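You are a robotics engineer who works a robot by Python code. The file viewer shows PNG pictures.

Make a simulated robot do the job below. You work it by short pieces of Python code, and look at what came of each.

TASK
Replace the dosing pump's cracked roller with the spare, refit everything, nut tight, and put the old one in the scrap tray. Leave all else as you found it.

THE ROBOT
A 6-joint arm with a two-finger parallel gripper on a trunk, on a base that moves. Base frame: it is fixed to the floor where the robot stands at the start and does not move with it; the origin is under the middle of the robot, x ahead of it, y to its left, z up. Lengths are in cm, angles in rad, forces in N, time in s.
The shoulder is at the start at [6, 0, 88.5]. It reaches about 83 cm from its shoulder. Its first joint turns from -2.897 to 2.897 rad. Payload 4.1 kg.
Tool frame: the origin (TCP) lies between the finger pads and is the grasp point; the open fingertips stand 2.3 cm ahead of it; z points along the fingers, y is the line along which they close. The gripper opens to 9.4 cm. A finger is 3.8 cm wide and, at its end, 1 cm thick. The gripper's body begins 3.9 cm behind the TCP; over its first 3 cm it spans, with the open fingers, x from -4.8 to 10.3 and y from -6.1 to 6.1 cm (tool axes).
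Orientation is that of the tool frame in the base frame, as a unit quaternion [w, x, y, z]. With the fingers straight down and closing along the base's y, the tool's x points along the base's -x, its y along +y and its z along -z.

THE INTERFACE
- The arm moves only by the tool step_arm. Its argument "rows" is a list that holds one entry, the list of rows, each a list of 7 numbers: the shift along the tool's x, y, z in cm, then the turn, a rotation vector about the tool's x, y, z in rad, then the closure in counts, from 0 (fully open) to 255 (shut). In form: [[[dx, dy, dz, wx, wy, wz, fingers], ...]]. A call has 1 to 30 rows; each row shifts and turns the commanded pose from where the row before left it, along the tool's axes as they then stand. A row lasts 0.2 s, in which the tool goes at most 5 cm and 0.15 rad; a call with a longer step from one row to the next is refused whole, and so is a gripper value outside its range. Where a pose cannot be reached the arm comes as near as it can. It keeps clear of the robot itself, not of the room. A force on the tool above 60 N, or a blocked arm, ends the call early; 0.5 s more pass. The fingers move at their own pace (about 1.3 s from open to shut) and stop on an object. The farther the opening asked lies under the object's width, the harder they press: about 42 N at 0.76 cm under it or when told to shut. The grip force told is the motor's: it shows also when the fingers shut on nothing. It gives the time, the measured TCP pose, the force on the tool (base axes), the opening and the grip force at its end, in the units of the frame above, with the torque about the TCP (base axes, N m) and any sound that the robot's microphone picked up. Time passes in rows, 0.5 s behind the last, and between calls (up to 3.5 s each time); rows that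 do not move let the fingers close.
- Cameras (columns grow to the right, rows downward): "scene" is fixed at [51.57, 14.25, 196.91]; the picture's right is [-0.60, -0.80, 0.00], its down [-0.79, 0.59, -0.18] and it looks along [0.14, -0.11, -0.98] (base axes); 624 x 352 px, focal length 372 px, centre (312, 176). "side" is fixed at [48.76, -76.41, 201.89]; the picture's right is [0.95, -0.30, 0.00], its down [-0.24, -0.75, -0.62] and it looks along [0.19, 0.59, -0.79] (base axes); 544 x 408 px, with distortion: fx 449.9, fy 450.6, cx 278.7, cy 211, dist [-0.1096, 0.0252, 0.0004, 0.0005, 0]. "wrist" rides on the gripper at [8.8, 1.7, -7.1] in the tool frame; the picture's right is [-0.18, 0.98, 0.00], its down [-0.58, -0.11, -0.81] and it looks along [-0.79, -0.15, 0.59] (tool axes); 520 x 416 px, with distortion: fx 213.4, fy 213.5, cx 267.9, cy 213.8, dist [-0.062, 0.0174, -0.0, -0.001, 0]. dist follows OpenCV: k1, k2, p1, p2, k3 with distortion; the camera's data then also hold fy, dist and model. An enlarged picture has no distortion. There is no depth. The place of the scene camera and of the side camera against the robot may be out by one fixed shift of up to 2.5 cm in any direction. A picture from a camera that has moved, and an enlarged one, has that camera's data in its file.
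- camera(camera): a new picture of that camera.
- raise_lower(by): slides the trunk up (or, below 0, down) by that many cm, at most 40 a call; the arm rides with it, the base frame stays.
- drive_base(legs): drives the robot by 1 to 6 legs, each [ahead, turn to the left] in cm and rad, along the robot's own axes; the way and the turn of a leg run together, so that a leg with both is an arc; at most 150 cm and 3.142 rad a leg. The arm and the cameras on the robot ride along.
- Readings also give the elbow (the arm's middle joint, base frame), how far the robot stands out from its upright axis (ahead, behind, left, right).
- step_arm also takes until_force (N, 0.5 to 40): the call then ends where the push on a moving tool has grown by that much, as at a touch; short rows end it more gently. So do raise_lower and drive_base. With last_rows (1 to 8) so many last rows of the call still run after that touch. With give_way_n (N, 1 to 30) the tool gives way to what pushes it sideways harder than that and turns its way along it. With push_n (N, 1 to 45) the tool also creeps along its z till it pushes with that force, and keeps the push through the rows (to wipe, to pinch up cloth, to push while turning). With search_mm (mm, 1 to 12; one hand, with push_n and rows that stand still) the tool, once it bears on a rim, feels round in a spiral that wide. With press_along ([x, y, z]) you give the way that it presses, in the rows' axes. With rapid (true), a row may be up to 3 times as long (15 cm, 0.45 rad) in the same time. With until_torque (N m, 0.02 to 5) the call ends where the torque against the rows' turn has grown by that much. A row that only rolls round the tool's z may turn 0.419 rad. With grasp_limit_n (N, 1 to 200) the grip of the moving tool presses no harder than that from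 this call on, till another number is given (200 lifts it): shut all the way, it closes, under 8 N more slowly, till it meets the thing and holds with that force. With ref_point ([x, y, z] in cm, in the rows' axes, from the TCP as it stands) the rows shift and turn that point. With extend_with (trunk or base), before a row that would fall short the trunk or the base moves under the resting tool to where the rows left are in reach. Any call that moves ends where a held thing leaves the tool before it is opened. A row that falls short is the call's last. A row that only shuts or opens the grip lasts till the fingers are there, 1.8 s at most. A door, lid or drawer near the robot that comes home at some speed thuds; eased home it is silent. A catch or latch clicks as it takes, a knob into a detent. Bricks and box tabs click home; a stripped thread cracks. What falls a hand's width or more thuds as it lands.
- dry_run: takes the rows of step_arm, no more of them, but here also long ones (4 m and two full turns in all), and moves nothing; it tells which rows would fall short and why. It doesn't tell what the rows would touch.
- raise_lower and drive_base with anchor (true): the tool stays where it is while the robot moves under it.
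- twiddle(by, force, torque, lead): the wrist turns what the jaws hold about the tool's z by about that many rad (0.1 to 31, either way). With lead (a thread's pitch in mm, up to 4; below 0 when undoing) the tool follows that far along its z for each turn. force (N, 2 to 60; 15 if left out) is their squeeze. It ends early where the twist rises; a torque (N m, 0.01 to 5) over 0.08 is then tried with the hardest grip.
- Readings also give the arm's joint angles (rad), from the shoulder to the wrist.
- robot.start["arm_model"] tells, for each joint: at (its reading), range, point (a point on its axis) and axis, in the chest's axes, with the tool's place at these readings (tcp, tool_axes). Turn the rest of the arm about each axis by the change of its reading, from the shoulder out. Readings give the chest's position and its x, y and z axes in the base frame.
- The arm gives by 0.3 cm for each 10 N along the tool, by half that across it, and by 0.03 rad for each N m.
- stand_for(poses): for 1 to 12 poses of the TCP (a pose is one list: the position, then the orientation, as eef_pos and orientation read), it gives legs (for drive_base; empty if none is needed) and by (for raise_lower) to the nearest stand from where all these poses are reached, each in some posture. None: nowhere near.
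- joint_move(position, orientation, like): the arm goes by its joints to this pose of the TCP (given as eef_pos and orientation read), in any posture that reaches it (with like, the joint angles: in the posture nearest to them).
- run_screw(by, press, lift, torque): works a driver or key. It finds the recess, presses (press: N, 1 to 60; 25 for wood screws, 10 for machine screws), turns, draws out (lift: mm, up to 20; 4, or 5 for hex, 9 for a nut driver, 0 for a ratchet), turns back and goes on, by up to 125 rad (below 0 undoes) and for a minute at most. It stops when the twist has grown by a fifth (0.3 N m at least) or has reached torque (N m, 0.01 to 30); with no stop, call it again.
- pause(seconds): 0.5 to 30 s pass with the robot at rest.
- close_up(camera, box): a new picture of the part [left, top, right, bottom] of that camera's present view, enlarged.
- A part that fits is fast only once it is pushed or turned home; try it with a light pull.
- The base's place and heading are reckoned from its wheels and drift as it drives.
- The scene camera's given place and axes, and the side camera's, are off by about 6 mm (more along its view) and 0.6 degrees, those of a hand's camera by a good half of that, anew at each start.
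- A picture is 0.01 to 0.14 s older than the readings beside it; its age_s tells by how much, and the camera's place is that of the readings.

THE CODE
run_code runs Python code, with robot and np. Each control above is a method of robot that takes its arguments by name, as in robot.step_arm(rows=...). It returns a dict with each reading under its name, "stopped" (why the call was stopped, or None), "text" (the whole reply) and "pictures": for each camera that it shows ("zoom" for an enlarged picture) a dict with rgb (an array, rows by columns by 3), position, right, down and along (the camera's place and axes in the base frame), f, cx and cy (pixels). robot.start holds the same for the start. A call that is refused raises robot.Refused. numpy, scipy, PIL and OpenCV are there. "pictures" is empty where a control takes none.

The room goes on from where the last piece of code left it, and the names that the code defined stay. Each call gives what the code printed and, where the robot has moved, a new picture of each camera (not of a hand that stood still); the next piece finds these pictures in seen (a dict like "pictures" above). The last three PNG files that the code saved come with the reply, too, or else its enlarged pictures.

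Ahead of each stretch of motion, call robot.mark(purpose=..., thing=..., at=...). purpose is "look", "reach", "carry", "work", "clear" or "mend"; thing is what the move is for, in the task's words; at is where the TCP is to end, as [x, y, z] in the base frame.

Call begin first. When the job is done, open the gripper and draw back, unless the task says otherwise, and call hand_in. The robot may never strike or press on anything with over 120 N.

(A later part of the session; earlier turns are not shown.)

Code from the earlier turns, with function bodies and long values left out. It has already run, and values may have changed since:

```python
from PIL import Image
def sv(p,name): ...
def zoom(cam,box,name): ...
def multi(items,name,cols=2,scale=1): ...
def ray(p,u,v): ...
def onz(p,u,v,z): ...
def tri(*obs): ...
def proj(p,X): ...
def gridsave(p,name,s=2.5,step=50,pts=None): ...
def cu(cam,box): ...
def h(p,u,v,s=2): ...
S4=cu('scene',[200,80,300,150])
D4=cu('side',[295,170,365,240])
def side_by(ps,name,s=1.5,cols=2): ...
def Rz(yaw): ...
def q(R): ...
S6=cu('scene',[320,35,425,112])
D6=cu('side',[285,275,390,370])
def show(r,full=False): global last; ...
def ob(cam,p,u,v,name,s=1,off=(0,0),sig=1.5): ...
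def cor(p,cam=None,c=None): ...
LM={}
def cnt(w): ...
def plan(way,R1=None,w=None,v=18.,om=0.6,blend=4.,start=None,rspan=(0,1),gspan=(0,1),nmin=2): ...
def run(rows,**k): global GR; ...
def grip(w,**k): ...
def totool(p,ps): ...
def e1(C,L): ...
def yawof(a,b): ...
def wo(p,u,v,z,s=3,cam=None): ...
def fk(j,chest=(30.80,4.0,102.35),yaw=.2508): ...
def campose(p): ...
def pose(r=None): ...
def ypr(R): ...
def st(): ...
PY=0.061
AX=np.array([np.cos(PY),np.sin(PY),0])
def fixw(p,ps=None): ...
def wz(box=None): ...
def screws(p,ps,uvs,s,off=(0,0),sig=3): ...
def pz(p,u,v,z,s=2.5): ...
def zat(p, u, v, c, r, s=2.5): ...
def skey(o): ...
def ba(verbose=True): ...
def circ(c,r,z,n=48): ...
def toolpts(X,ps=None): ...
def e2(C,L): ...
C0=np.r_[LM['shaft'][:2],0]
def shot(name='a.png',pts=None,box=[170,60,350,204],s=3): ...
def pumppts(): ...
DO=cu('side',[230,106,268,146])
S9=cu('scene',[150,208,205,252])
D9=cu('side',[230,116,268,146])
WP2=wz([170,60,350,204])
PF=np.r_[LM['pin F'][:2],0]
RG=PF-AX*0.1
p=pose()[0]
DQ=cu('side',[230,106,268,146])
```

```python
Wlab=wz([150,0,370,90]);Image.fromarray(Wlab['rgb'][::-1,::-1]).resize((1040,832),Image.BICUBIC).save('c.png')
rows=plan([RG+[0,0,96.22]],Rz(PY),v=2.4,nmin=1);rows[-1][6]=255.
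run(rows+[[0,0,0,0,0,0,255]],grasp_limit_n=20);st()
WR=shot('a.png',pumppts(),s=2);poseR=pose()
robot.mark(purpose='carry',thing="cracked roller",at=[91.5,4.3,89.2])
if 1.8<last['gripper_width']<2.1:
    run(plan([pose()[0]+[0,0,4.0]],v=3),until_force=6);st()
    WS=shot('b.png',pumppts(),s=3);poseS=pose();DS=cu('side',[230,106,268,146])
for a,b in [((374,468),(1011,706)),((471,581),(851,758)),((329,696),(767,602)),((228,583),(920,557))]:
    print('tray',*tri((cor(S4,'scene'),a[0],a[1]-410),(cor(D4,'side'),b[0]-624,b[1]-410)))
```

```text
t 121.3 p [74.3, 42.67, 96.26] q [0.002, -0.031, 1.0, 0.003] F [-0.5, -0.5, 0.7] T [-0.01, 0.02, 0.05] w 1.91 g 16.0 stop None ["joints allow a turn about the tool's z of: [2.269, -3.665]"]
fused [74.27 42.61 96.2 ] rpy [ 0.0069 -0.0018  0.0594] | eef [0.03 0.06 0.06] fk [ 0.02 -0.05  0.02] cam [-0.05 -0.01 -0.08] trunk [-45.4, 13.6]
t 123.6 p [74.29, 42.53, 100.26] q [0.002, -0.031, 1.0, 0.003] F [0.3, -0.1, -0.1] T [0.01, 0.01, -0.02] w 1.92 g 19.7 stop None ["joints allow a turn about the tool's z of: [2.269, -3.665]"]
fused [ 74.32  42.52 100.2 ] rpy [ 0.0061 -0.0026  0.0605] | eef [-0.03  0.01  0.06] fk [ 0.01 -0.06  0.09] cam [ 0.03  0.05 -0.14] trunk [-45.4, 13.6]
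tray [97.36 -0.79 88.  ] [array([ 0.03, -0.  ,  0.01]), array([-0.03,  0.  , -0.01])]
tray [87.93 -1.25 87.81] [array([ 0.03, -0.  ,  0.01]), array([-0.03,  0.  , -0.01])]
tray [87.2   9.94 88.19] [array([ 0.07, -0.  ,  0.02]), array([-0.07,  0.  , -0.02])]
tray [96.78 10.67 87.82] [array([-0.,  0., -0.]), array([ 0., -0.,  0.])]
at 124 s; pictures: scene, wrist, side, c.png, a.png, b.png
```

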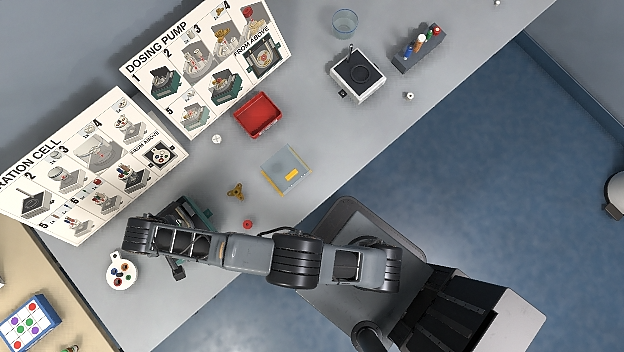

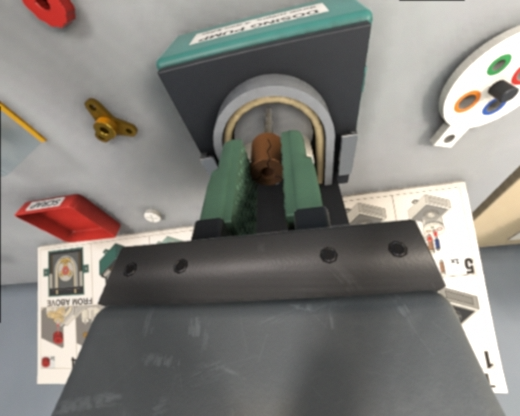

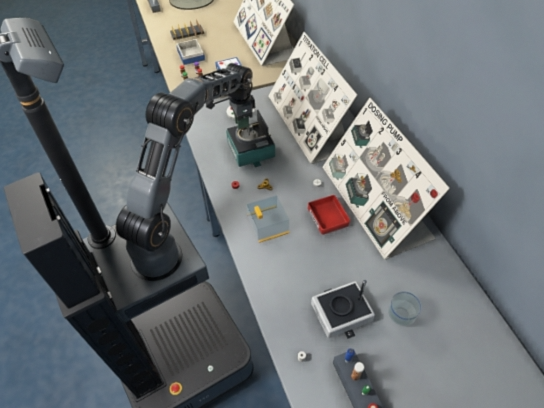

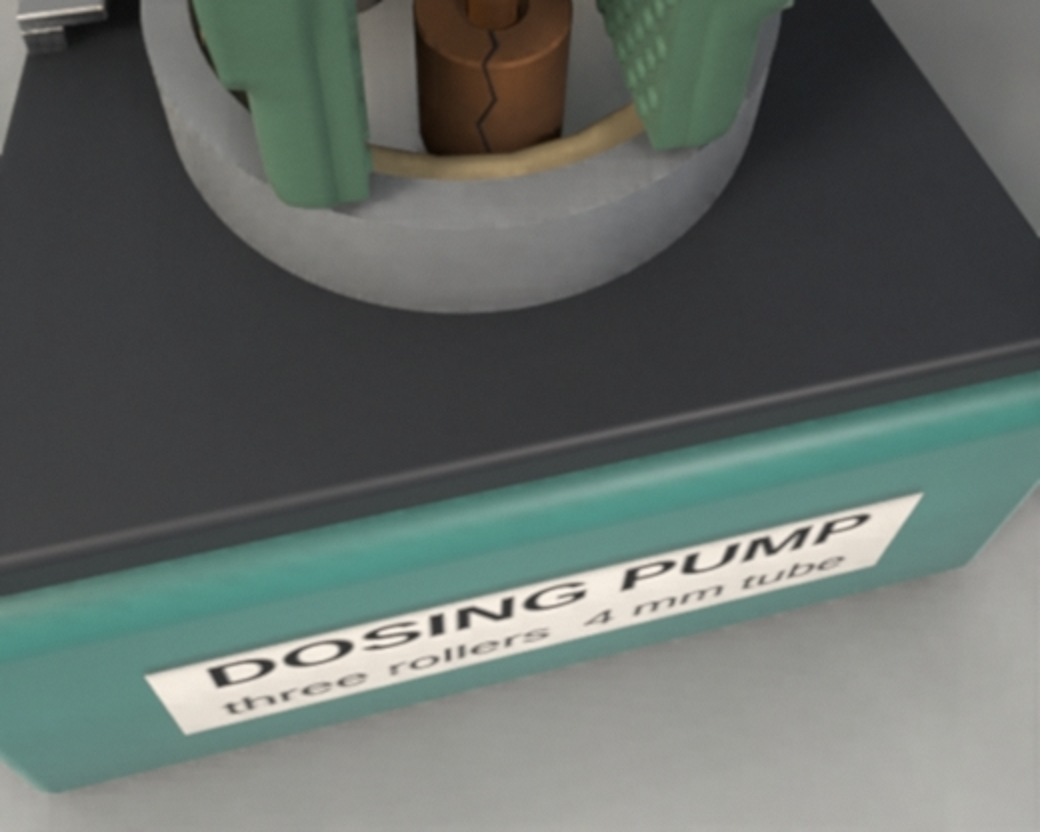

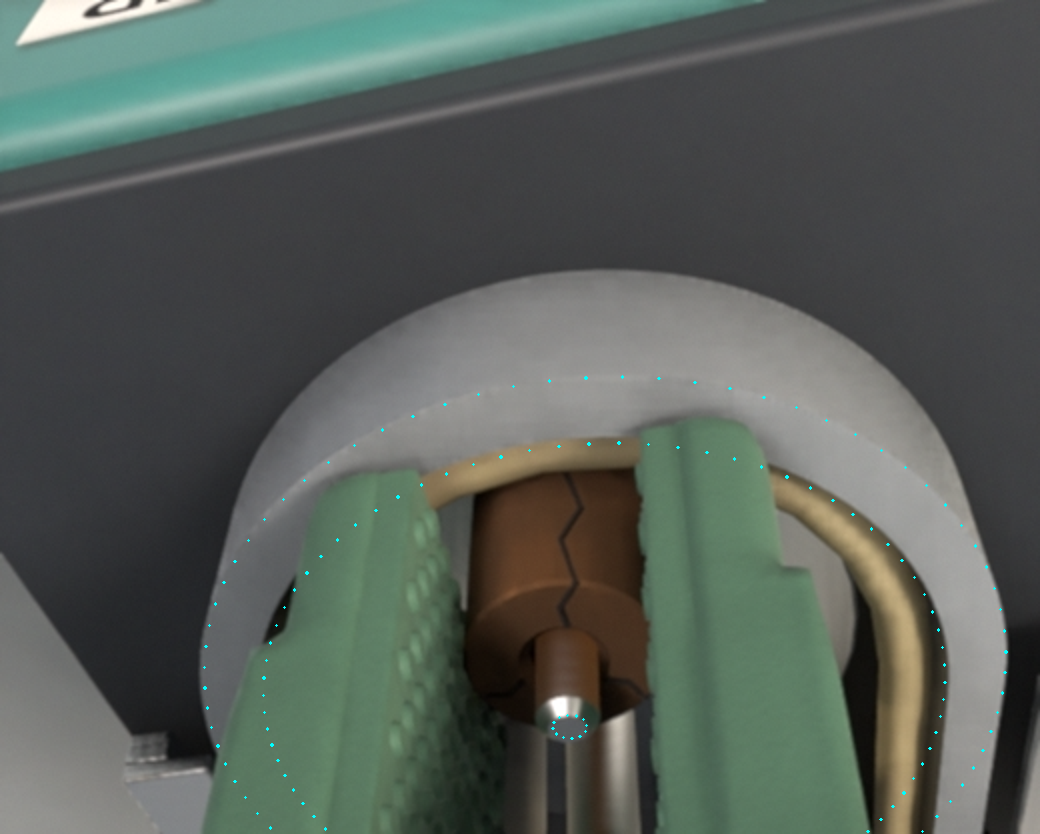

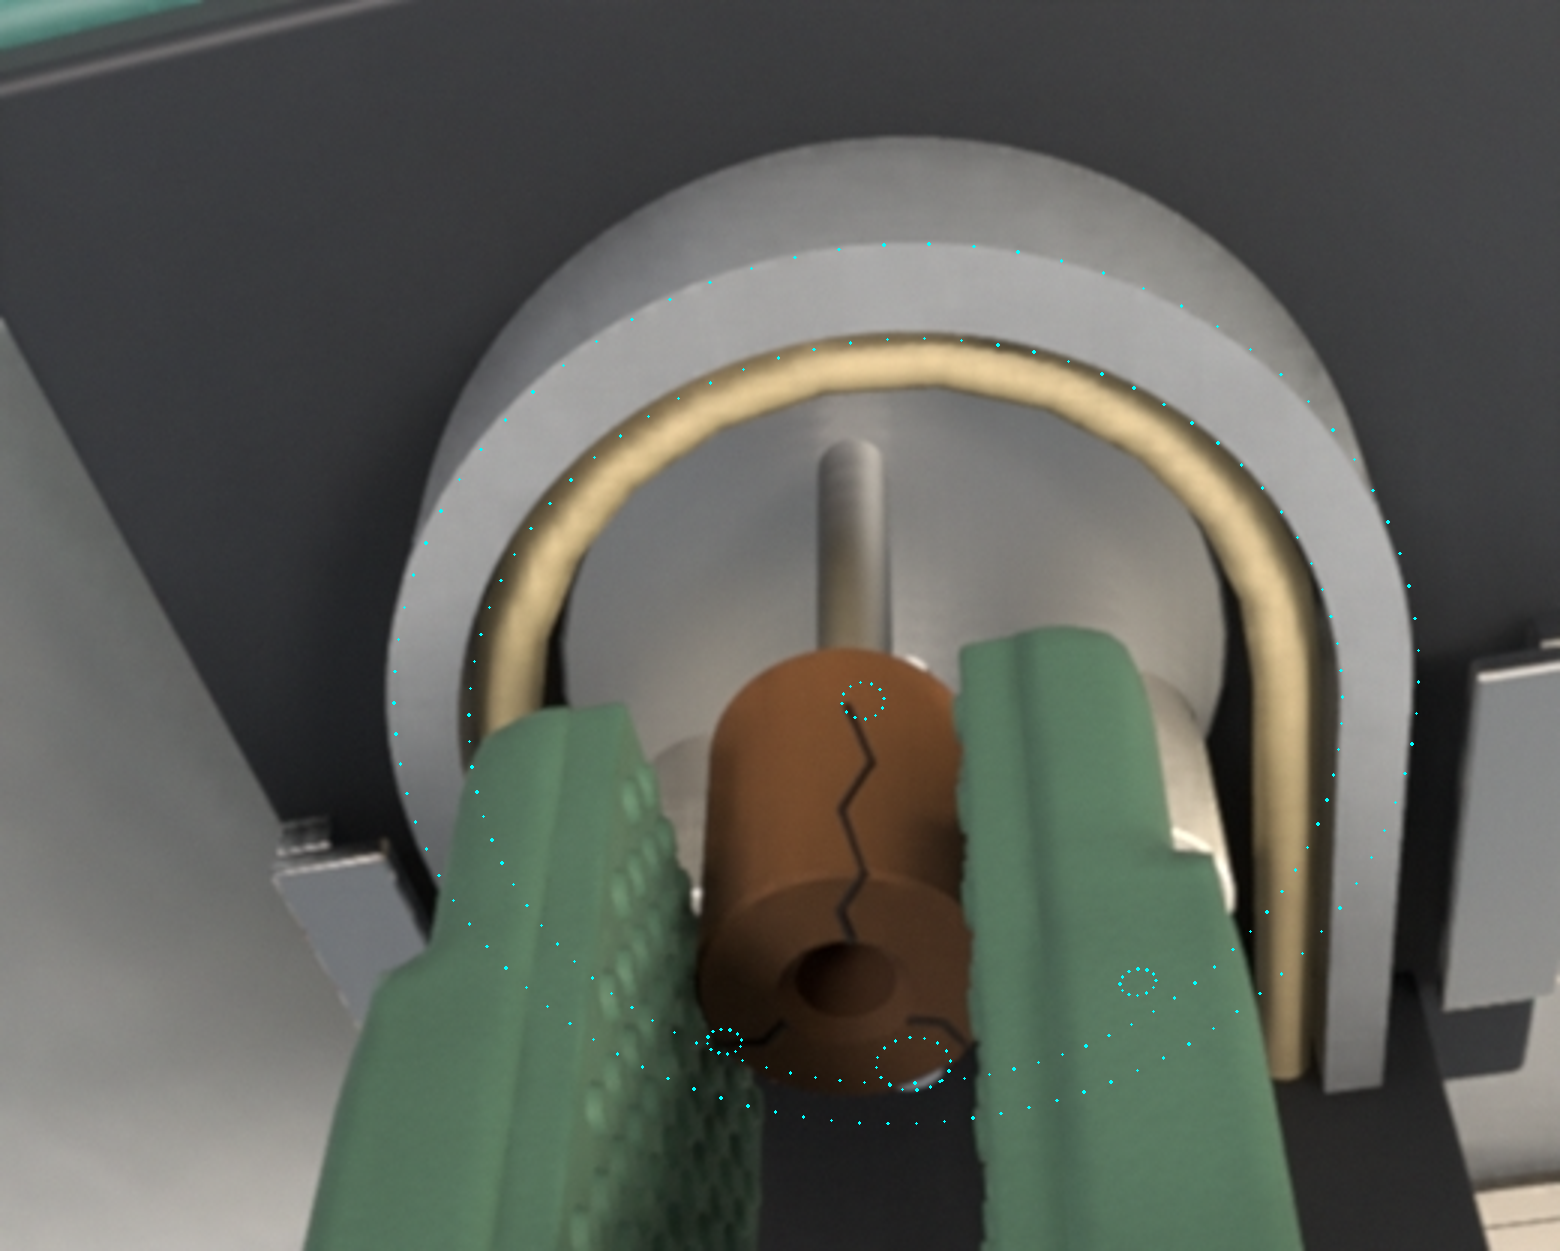

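```python
print('blue electrode top',*tri((cor(S6,'scene'),732/1.5,78/1.5),(cor(D6,'side'),(1429-936)/1.5,484/1.5)))
p=pose()[0]
rows=plan([p+[0,0,3.5],[91.5,4.5,100],[91.5,4.5,90.0]],Rz(PY),v=18,blend=[1.7,5])
d=robot.dry_run(rows=[rows])['text'];print(len(rows),d)
if d.startswith('every'):
    run(rows);st()
    if not last['stopped']:
        run(plan([pose()[0]+[0,0,-1.5]],v=1.5),until_force=3);st()
    WT=shot('a.png',s=2)
S10=cu('scene',[395,84,425,108]);D10=cu('side',[290,345,316,367])
side_by([cu('side',[295,170,365,240]),S10,D10],'b.png',1.5)
```

```text
blue electrode top [ 78.79 -42.63  96.32] [array([-0.02,  0.  , -0.01]), array([ 0.02, -0.  ,  0.01])]
17 every row is in reach
t 127.5 p [91.15, 4.47, 90.04] q [0.0, -0.03, 1.0, 0.001] F [-0.3, 0.1, -0.2] T [-0.01, 0.02, 0.0] w 1.92 g 20.6 stop None ["joints allow a turn about the tool's z of: [2.967, -2.793]"]
fused [91.18  4.43 90.04] rpy [0.0014 0.001  0.061 ] | eef [-0.03  0.04 -0.  ] fk [ 0.05 -0.01  0.12] cam [-0.02 -0.03 -0.12] trunk [-45.4, 13.6]
t 129.2 p [91.31, 4.38, 89.2] q [0.0, -0.03, 1.0, 0.001] F [-0.1, -0.4, 1.0] T [0.03, 0.05, -0.01] w 1.92 g 20.2 stop stopped in row 6: the force on the tool changed by as much as was asked; the commanded pose now lies on the row's line, as far along as the tool got ["joints allow a turn about the tool's z of: [2.967, -2.793]", "stopped in row 6: the force on the tool changed by as much as was asked; the commanded pose now lies on the row's line, as far along as the tool got"]
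fused [91.34  4.44 89.22] rpy [0.0011 0.0019 0.0603] | eef [-0.03 -0.06 -0.02] fk [-0.01 -0.03  0.01] cam [0.04 0.09 0.01] trunk [-45.4, 13.6]
at 129 s; pictures: scene, wrist, side, a.png, b.png
```

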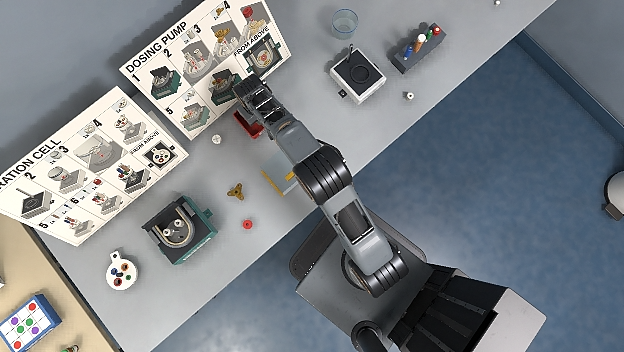

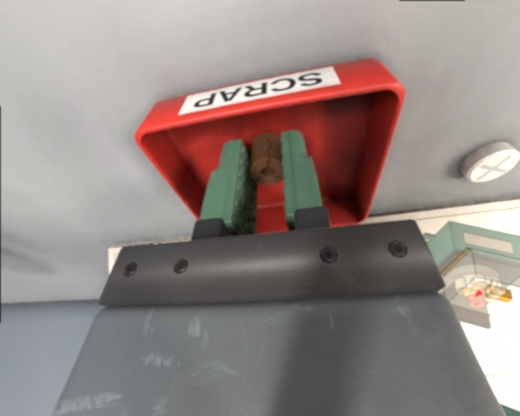

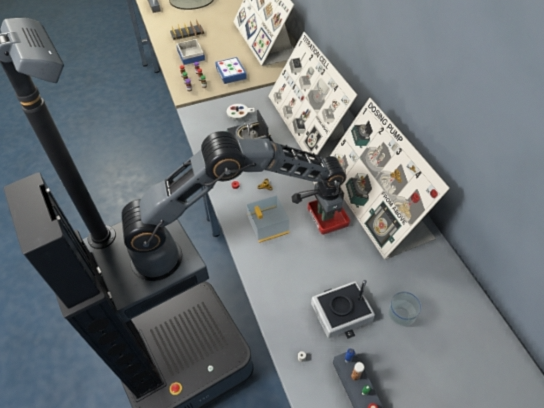

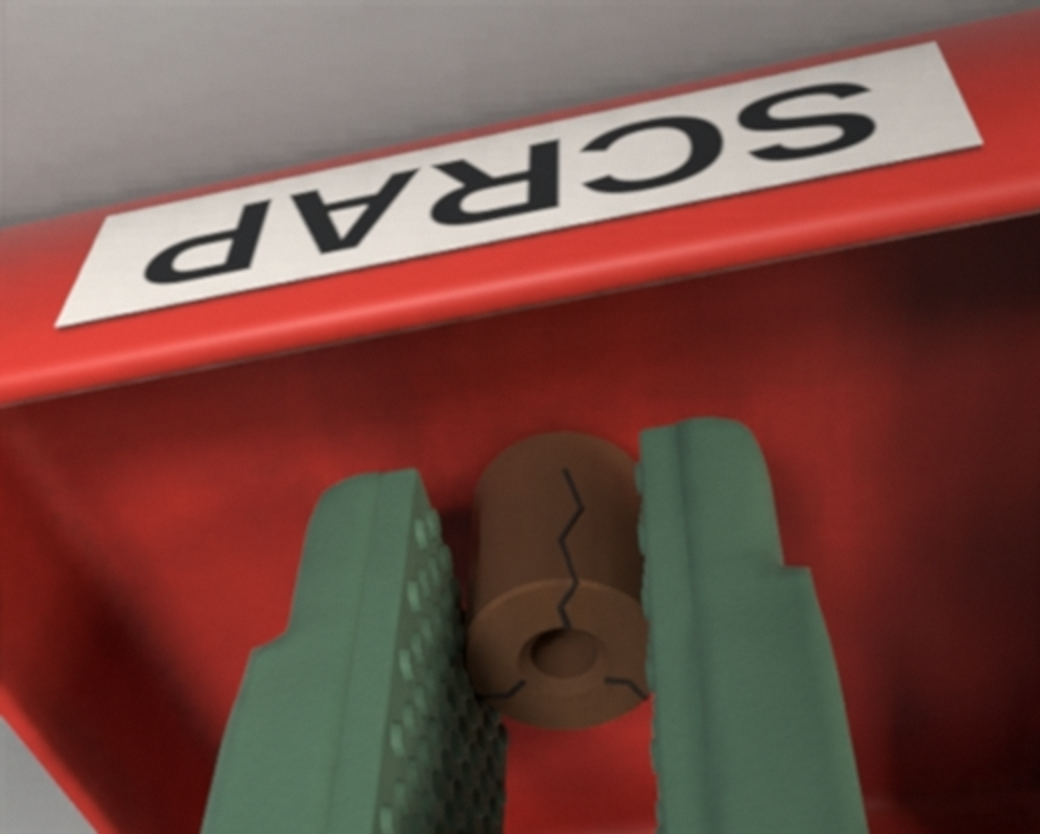

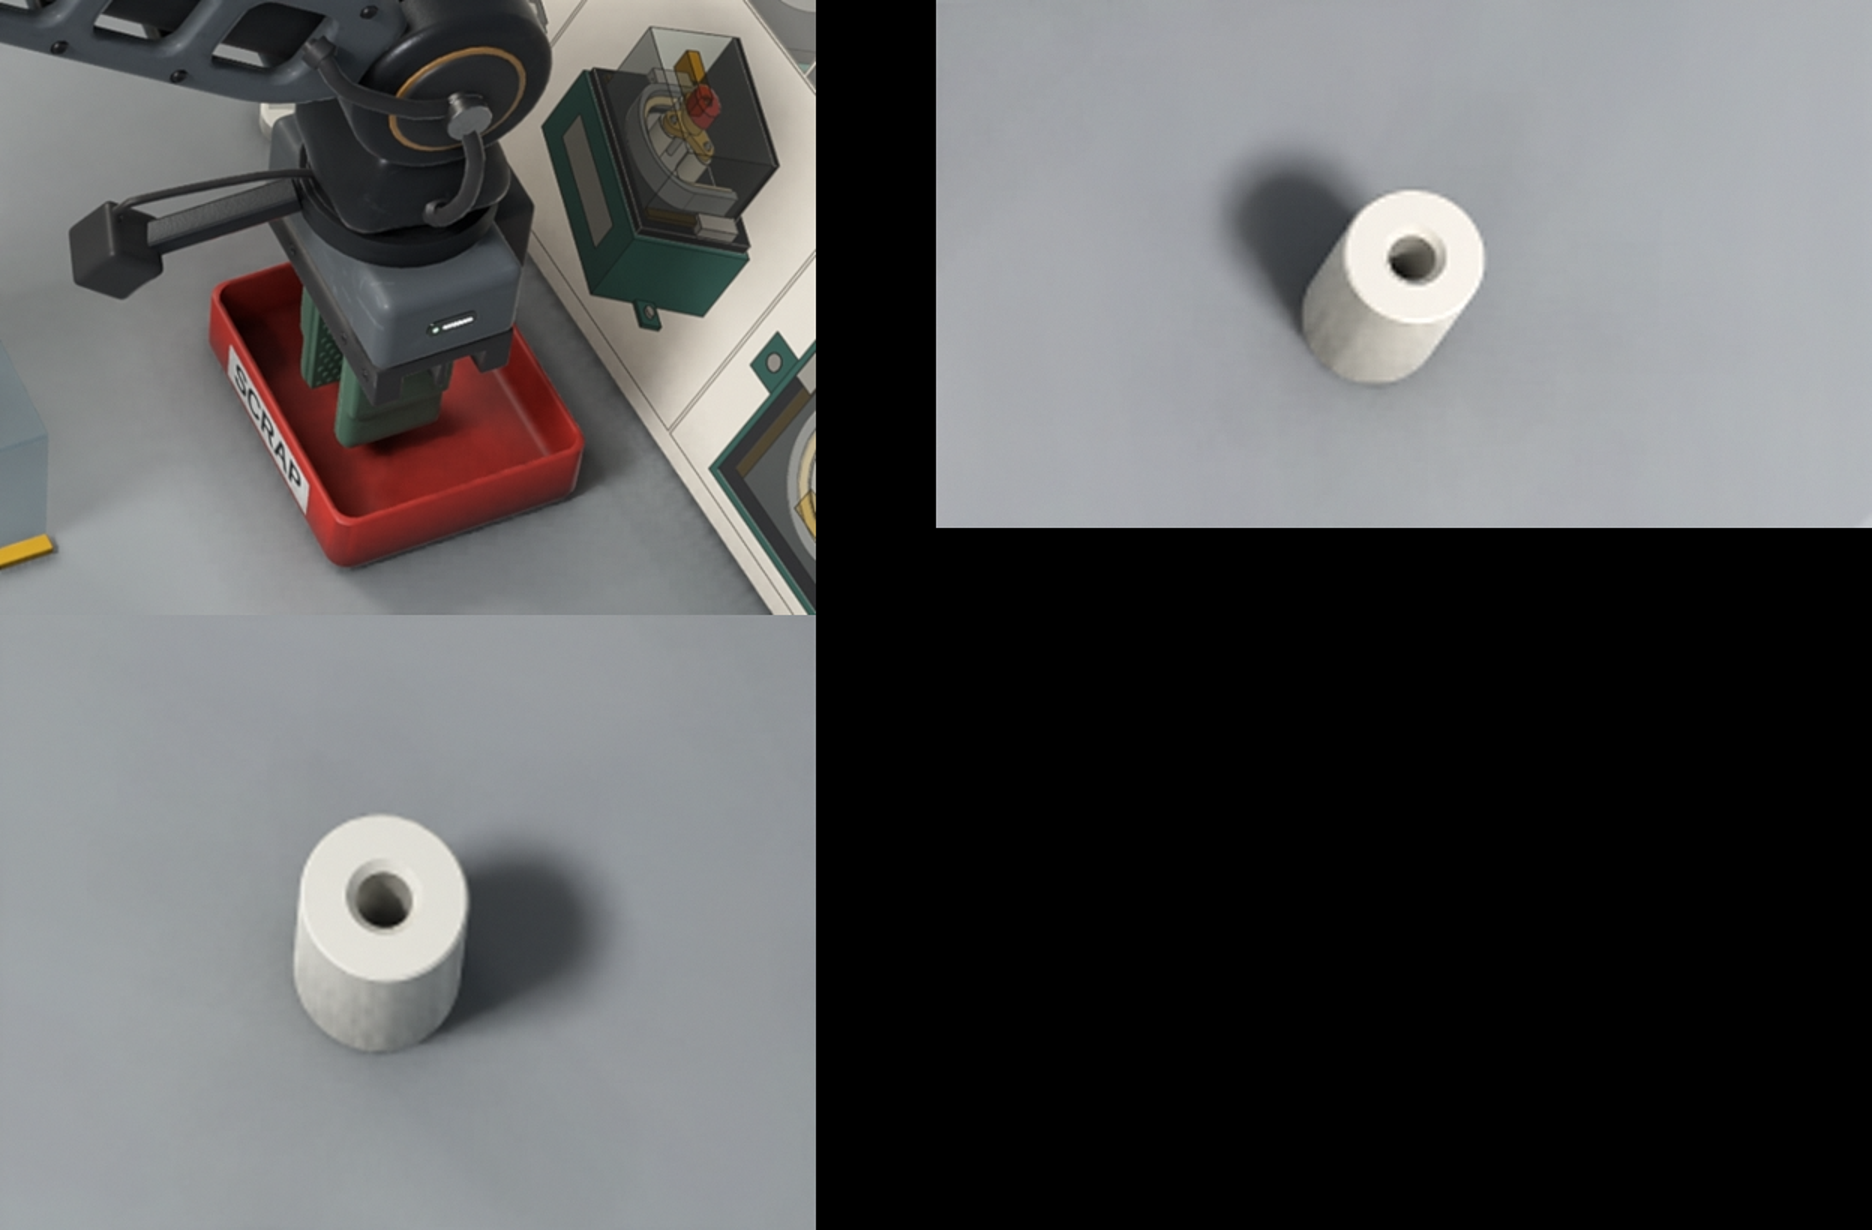

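```python
robot.mark(purpose='clear',thing="cracked roller",at=pose()[0].round(2).tolist())
grip(3.3)
SP=np.r_[LM['spare'][:2],0]
robot.mark(purpose='reach',thing="spare roller",at=(SP+[0,0,88.95]).round(2).tolist())
p=pose()[0]
rows=plan([[p[0],p[1],97.5],SP+[0,0,97.5],SP+[0,0,91]],Rz(PY),v=20,blend=[3.5,3.2])
d=robot.dry_run(rows=[rows])['text'];print(len(rows),d)
if d.startswith('every'):
    run(rows);st()
    WU=shot('a.png',np.r_[circ(SP,1,87.38),circ(SP,1,84.98)]);poseU=pose()
    side_by([cu('side',[270,300,340,380]),cu('scene',[225,85,295,145])],'b.png',1.5)
```

```text
t 130.2 p [91.31, 4.39, 89.19] q [0.0, -0.03, 1.0, 0.001] F [0.3, -0.9, 0.6] T [0.01, -0.01, 0.02] w 3.29 g 0.1 stop None ['mean force: [0.16, 0.18, 0.22]', "joints allow a turn about the tool's z of: [2.967, -2.793]"]
17 every row is in reach
t 133.9 p [68.46, -36.7, 90.96] q [0.0, -0.03, 1.0, 0.001] F [0.5, -0.5, -0.5] T [-0.01, 0.01, 0.01] w 3.29 g 0.1 stop None ["joints allow a turn about the tool's z of: [3.84, -1.92]"]
fused [ 68.45 -36.7   91.02] rpy [0.0012 0.0011 0.0616] | eef [ 0.01 -0.   -0.06] fk [-0.05 -0.06  0.1 ] cam [ 0.04  0.06 -0.05] trunk [-45.4, 13.6]
at 134 s; pictures: scene, wrist, side, a.png, b.png
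```

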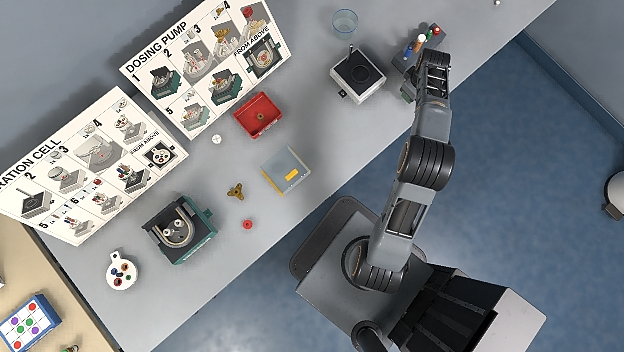

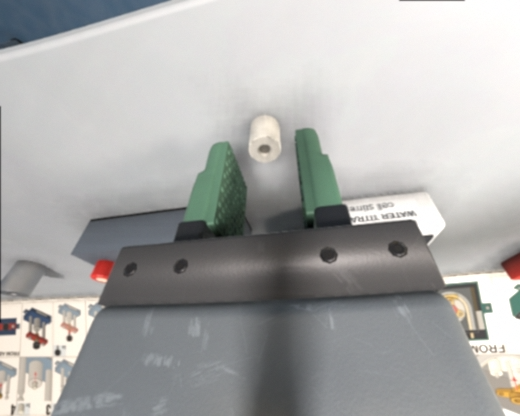

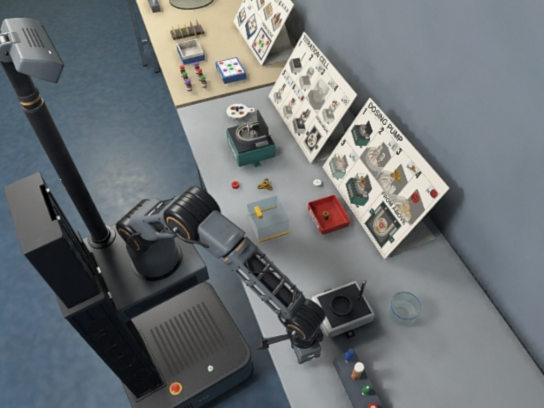

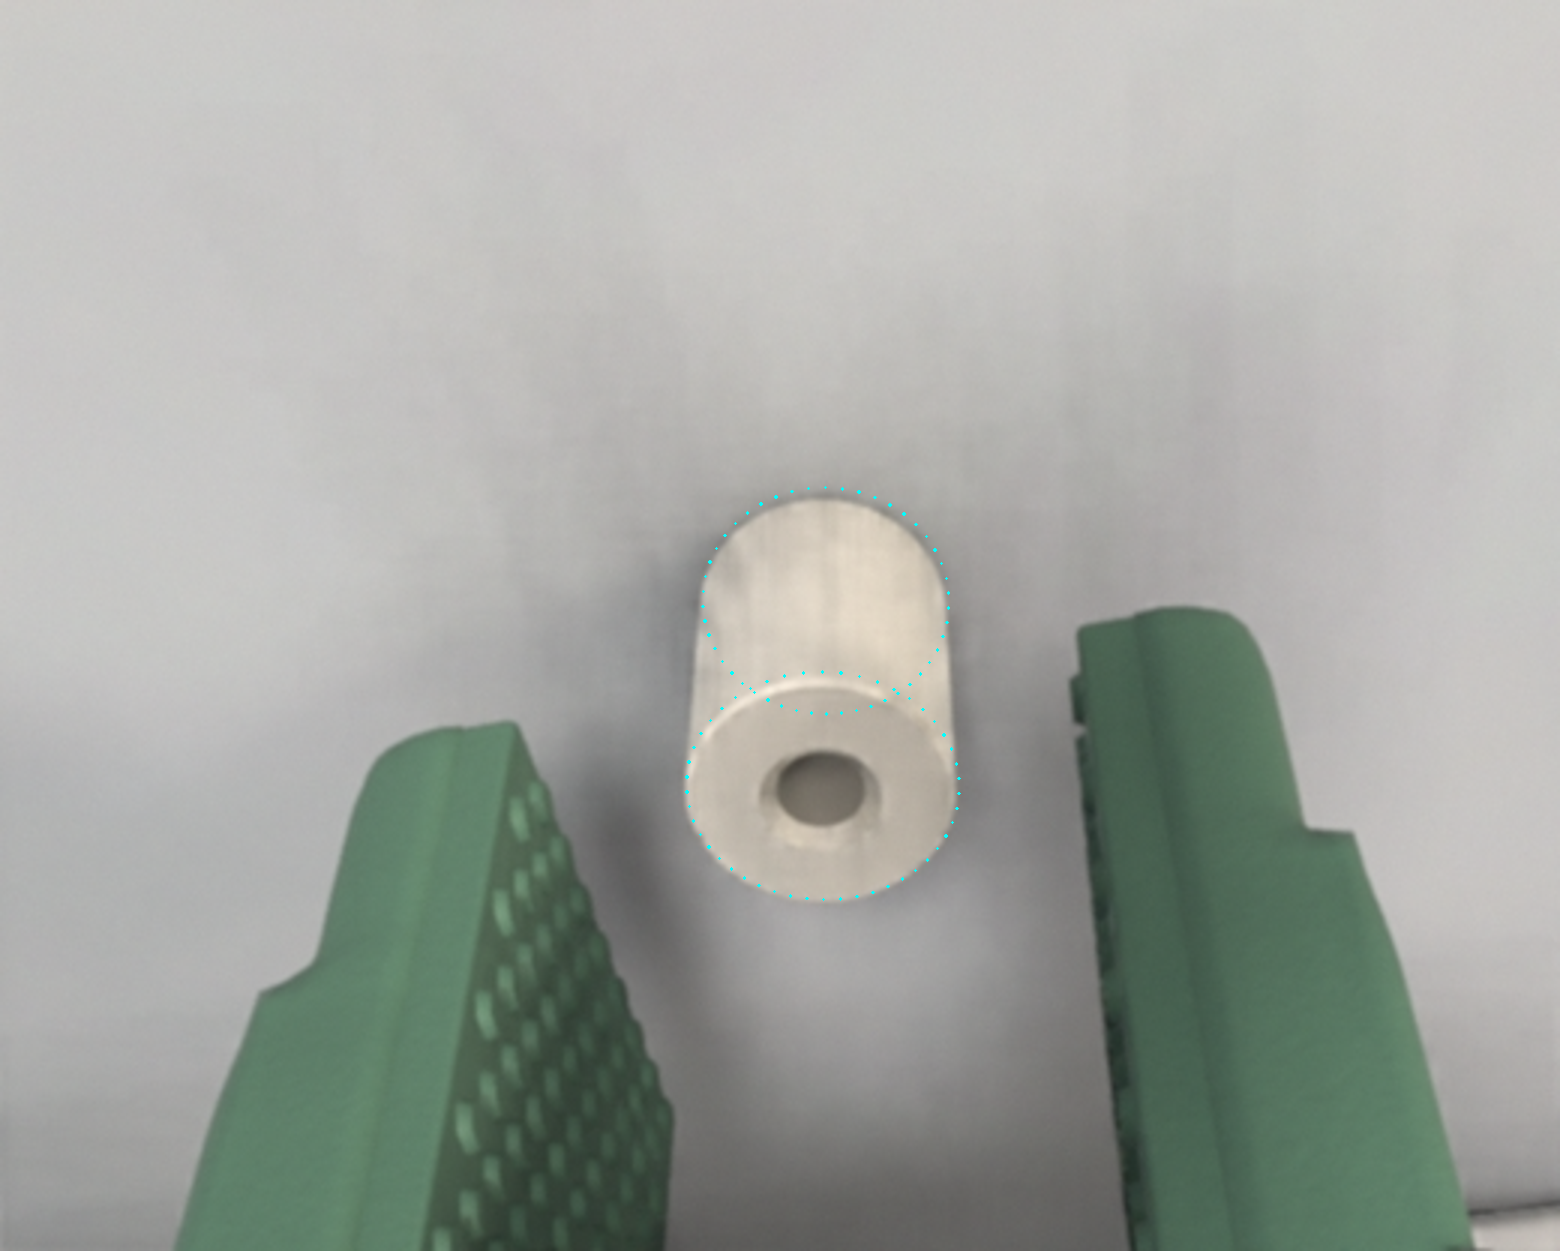

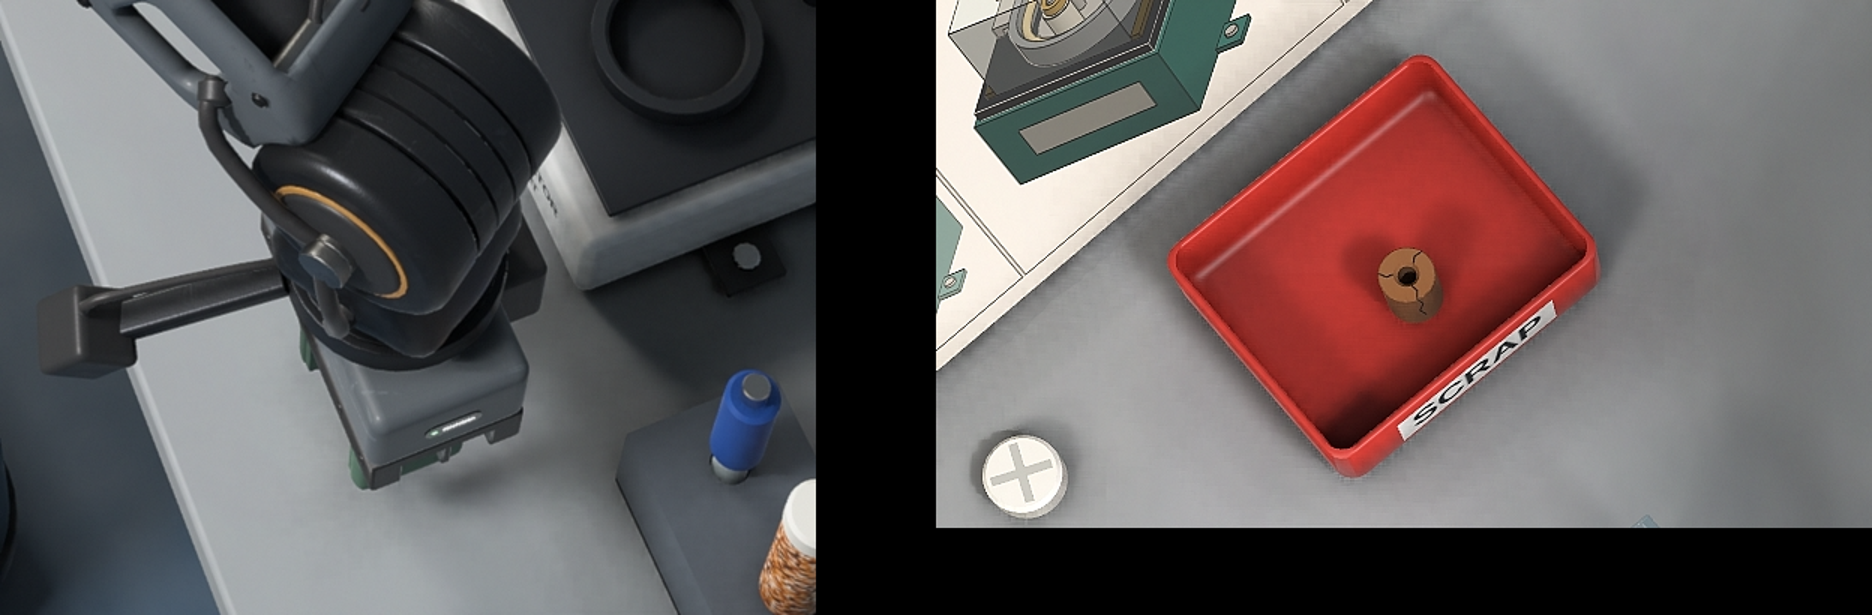

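```python
run(plan([SP+[-0.04,0.03,88.95]],v=6));st()
grip(0,grasp_limit_n=25);st()
WV=wz([170,60,350,204]);poseV=pose()
def inhand(W,c,zs,r=1.0): return proj(cor(W),toolpts(np.concatenate([circ(c,r,z) for z in zs]),(W['tcp'],W['R'])))
def tz(W,u,v,z,s=3): return onz(cor(totool(W,(W['tcp'],W['R']))),(u+.5)/s-.5,(v+.5)/s-.5,z)
print('old in hand',tz(WS,845,989,1.53))
zs=poseV[0][2]-87.38
gridsave(WV,'a.png',3,pts=inhand(WV,[-.05,0],[zs,zs+2.4]))
```

```text
t 134.9 p [68.38, -36.86, 89.0] q [0.0, -0.03, 1.0, 0.001] F [0.3, -0.1, -0.2] T [0.02, -0.01, -0.02] w 3.29 g 0.1 stop None ["joints allow a turn about the tool's z of: [4.014, -1.92]"]
fused [ 68.38 -36.89  89.  ] rpy [0.0008 0.001  0.0614] | eef [-0.    0.03  0.  ] fk [-0.01 -0.09  0.  ] cam [ 0.01  0.06 -0.01] trunk [-45.4, 13.6]
t 136.2 p [68.38, -36.87, 88.98] q [0.0, -0.03, 1.0, 0.001] F [0.4, 0.1, 0.1] T [-0.02, 0.0, 0.01] w 1.87 g 24.3 stop None ['mean force: [0.06, -0.07, 0.25]', "joints allow a turn about the tool's z of: [4.014, -1.92]"]
fused [ 68.38 -36.89  88.95] rpy [0.0008 0.0009 0.0616] | eef [0.   0.02 0.03] fk [-0.02 -0.07 -0.06] cam [0.02 0.05 0.03] trunk [-45.4, 13.6]
old in hand [-0.05122849 -0.01404945  1.53      ]
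at 136 s; pictures: scene, wrist, side, a.png
```

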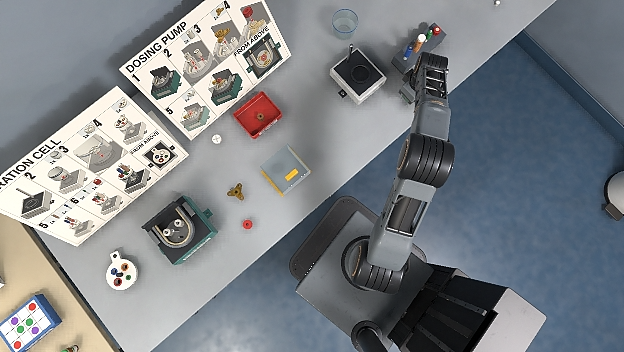

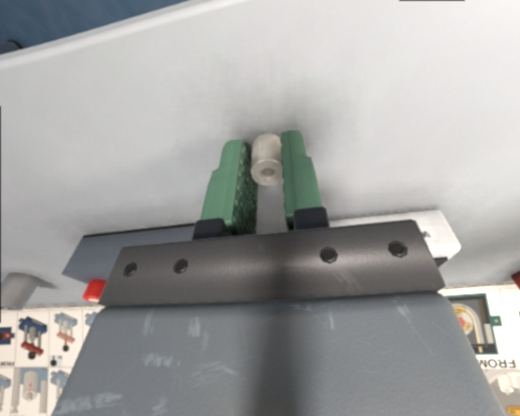

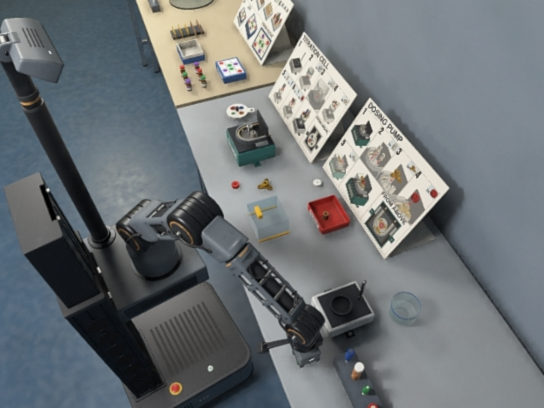

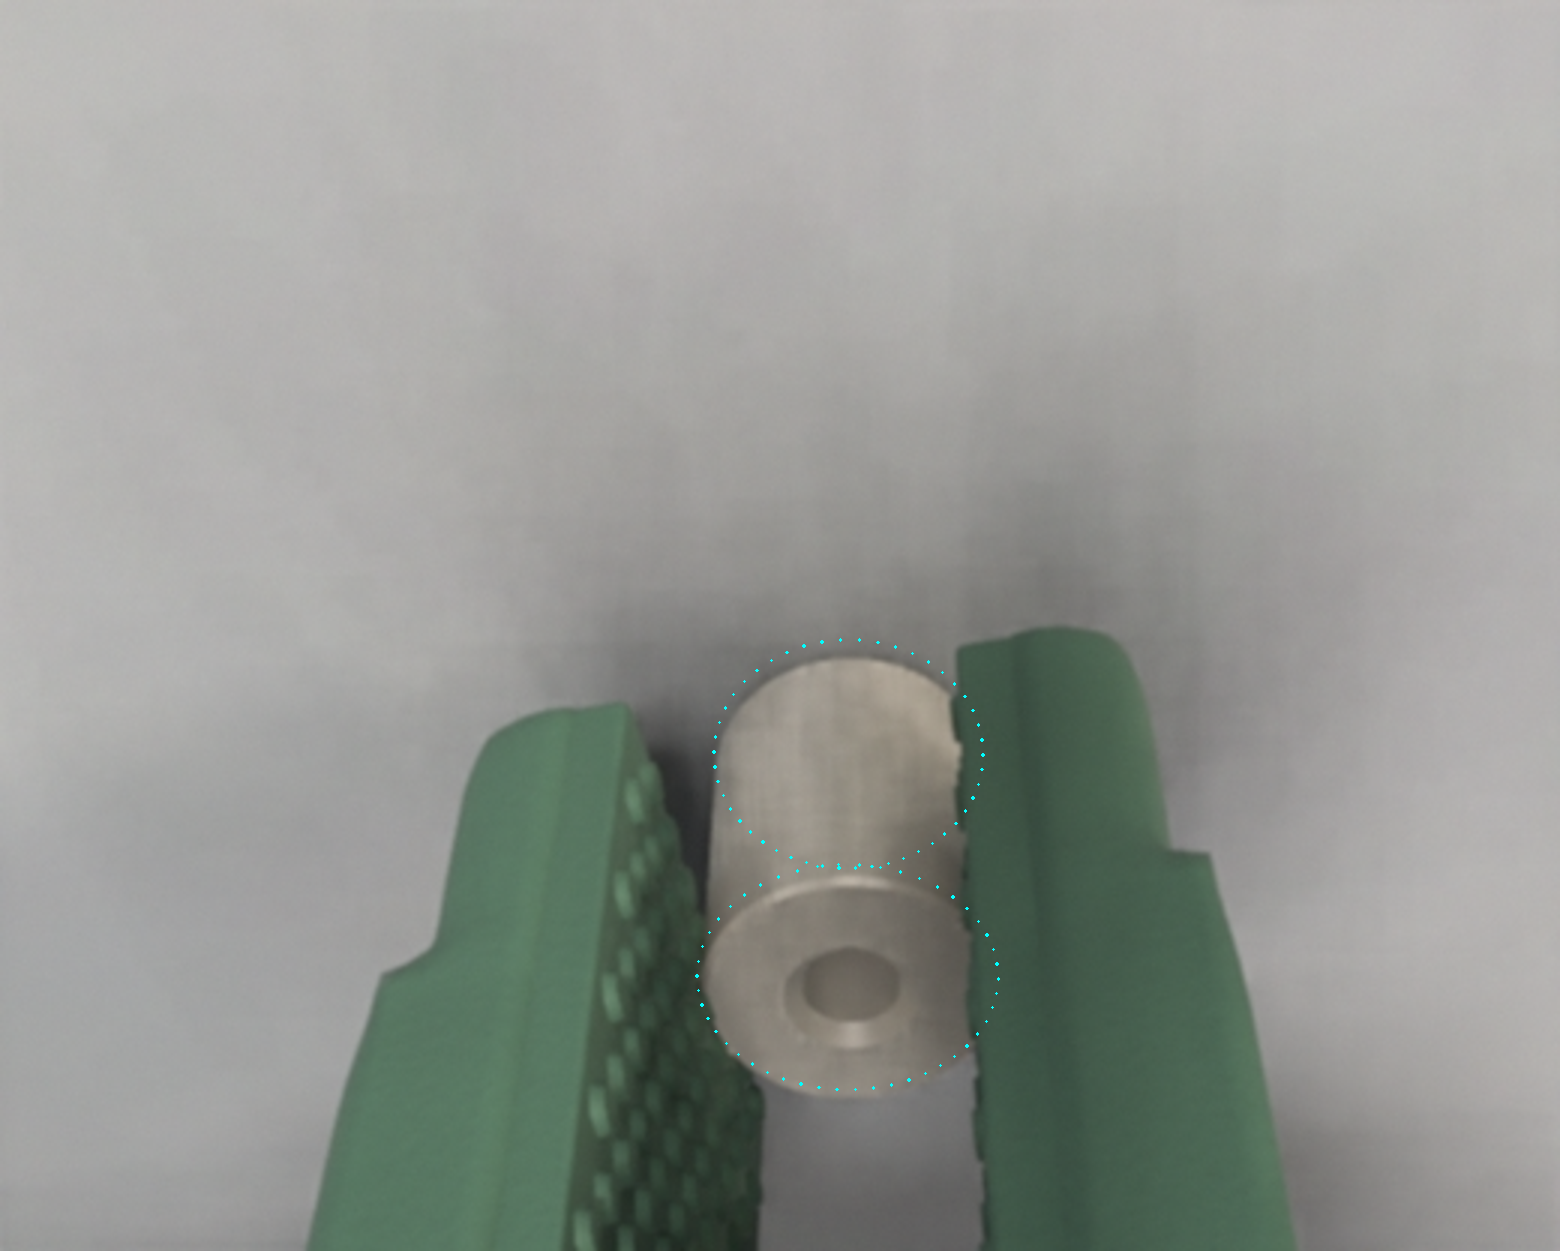

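```python
RH=tz(WV,851,996,zs);print(RH)
RT=PF-Rz(PY).apply([RH[0],RH[1],0]);print(RT)
robot.mark(purpose='carry',thing="spare roller",at=(RT+[0,0,96.25]).round(2).tolist())
p=pose()[0]
rows=plan([[p[0],p[1],101],RT+[0,0,103],RT+[0,0,100.2]],Rz(PY),v=21,blend=[6,1.4])
rows+=[[0,0,0,0,0,0,255.]]
d=robot.dry_run(rows=[rows])['text'];print(len(rows),d)
if d.startswith('every'):
    run(rows);st()
    WW=shot('a.png',np.r_[pumppts(),circ(PF,.3,92.28,16),toolpts(circ(RH,1,zs))]);poseW=pose()
    DW=cu('side',[230,106,268,146]);side_by([DS,DW],'b.png',1.7)
```

```text
[-0.15909419  0.00633588  1.57059316]
[74.1639265  42.65139882  0.        ]
25 every row is in reach
t 141.7 p [74.25, 42.63, 100.17] q [0.001, -0.031, 1.0, 0.0] F [0.7, 0.2, -0.8] T [0.01, 0.0, 0.01] w 1.86 g 24.1 stop None ["joints allow a turn about the tool's z of: [2.269, -3.665]"]
fused [ 74.27  42.63 100.15] rpy [-0.0021 -0.0005  0.0606] | eef [-0.02 -0.    0.02] fk [-0.01 -0.07 -0.03] cam [0.02 0.07 0.  ] trunk [-45.4, 13.6]
at 142 s; pictures: scene, wrist, side, a.png, b.png
```

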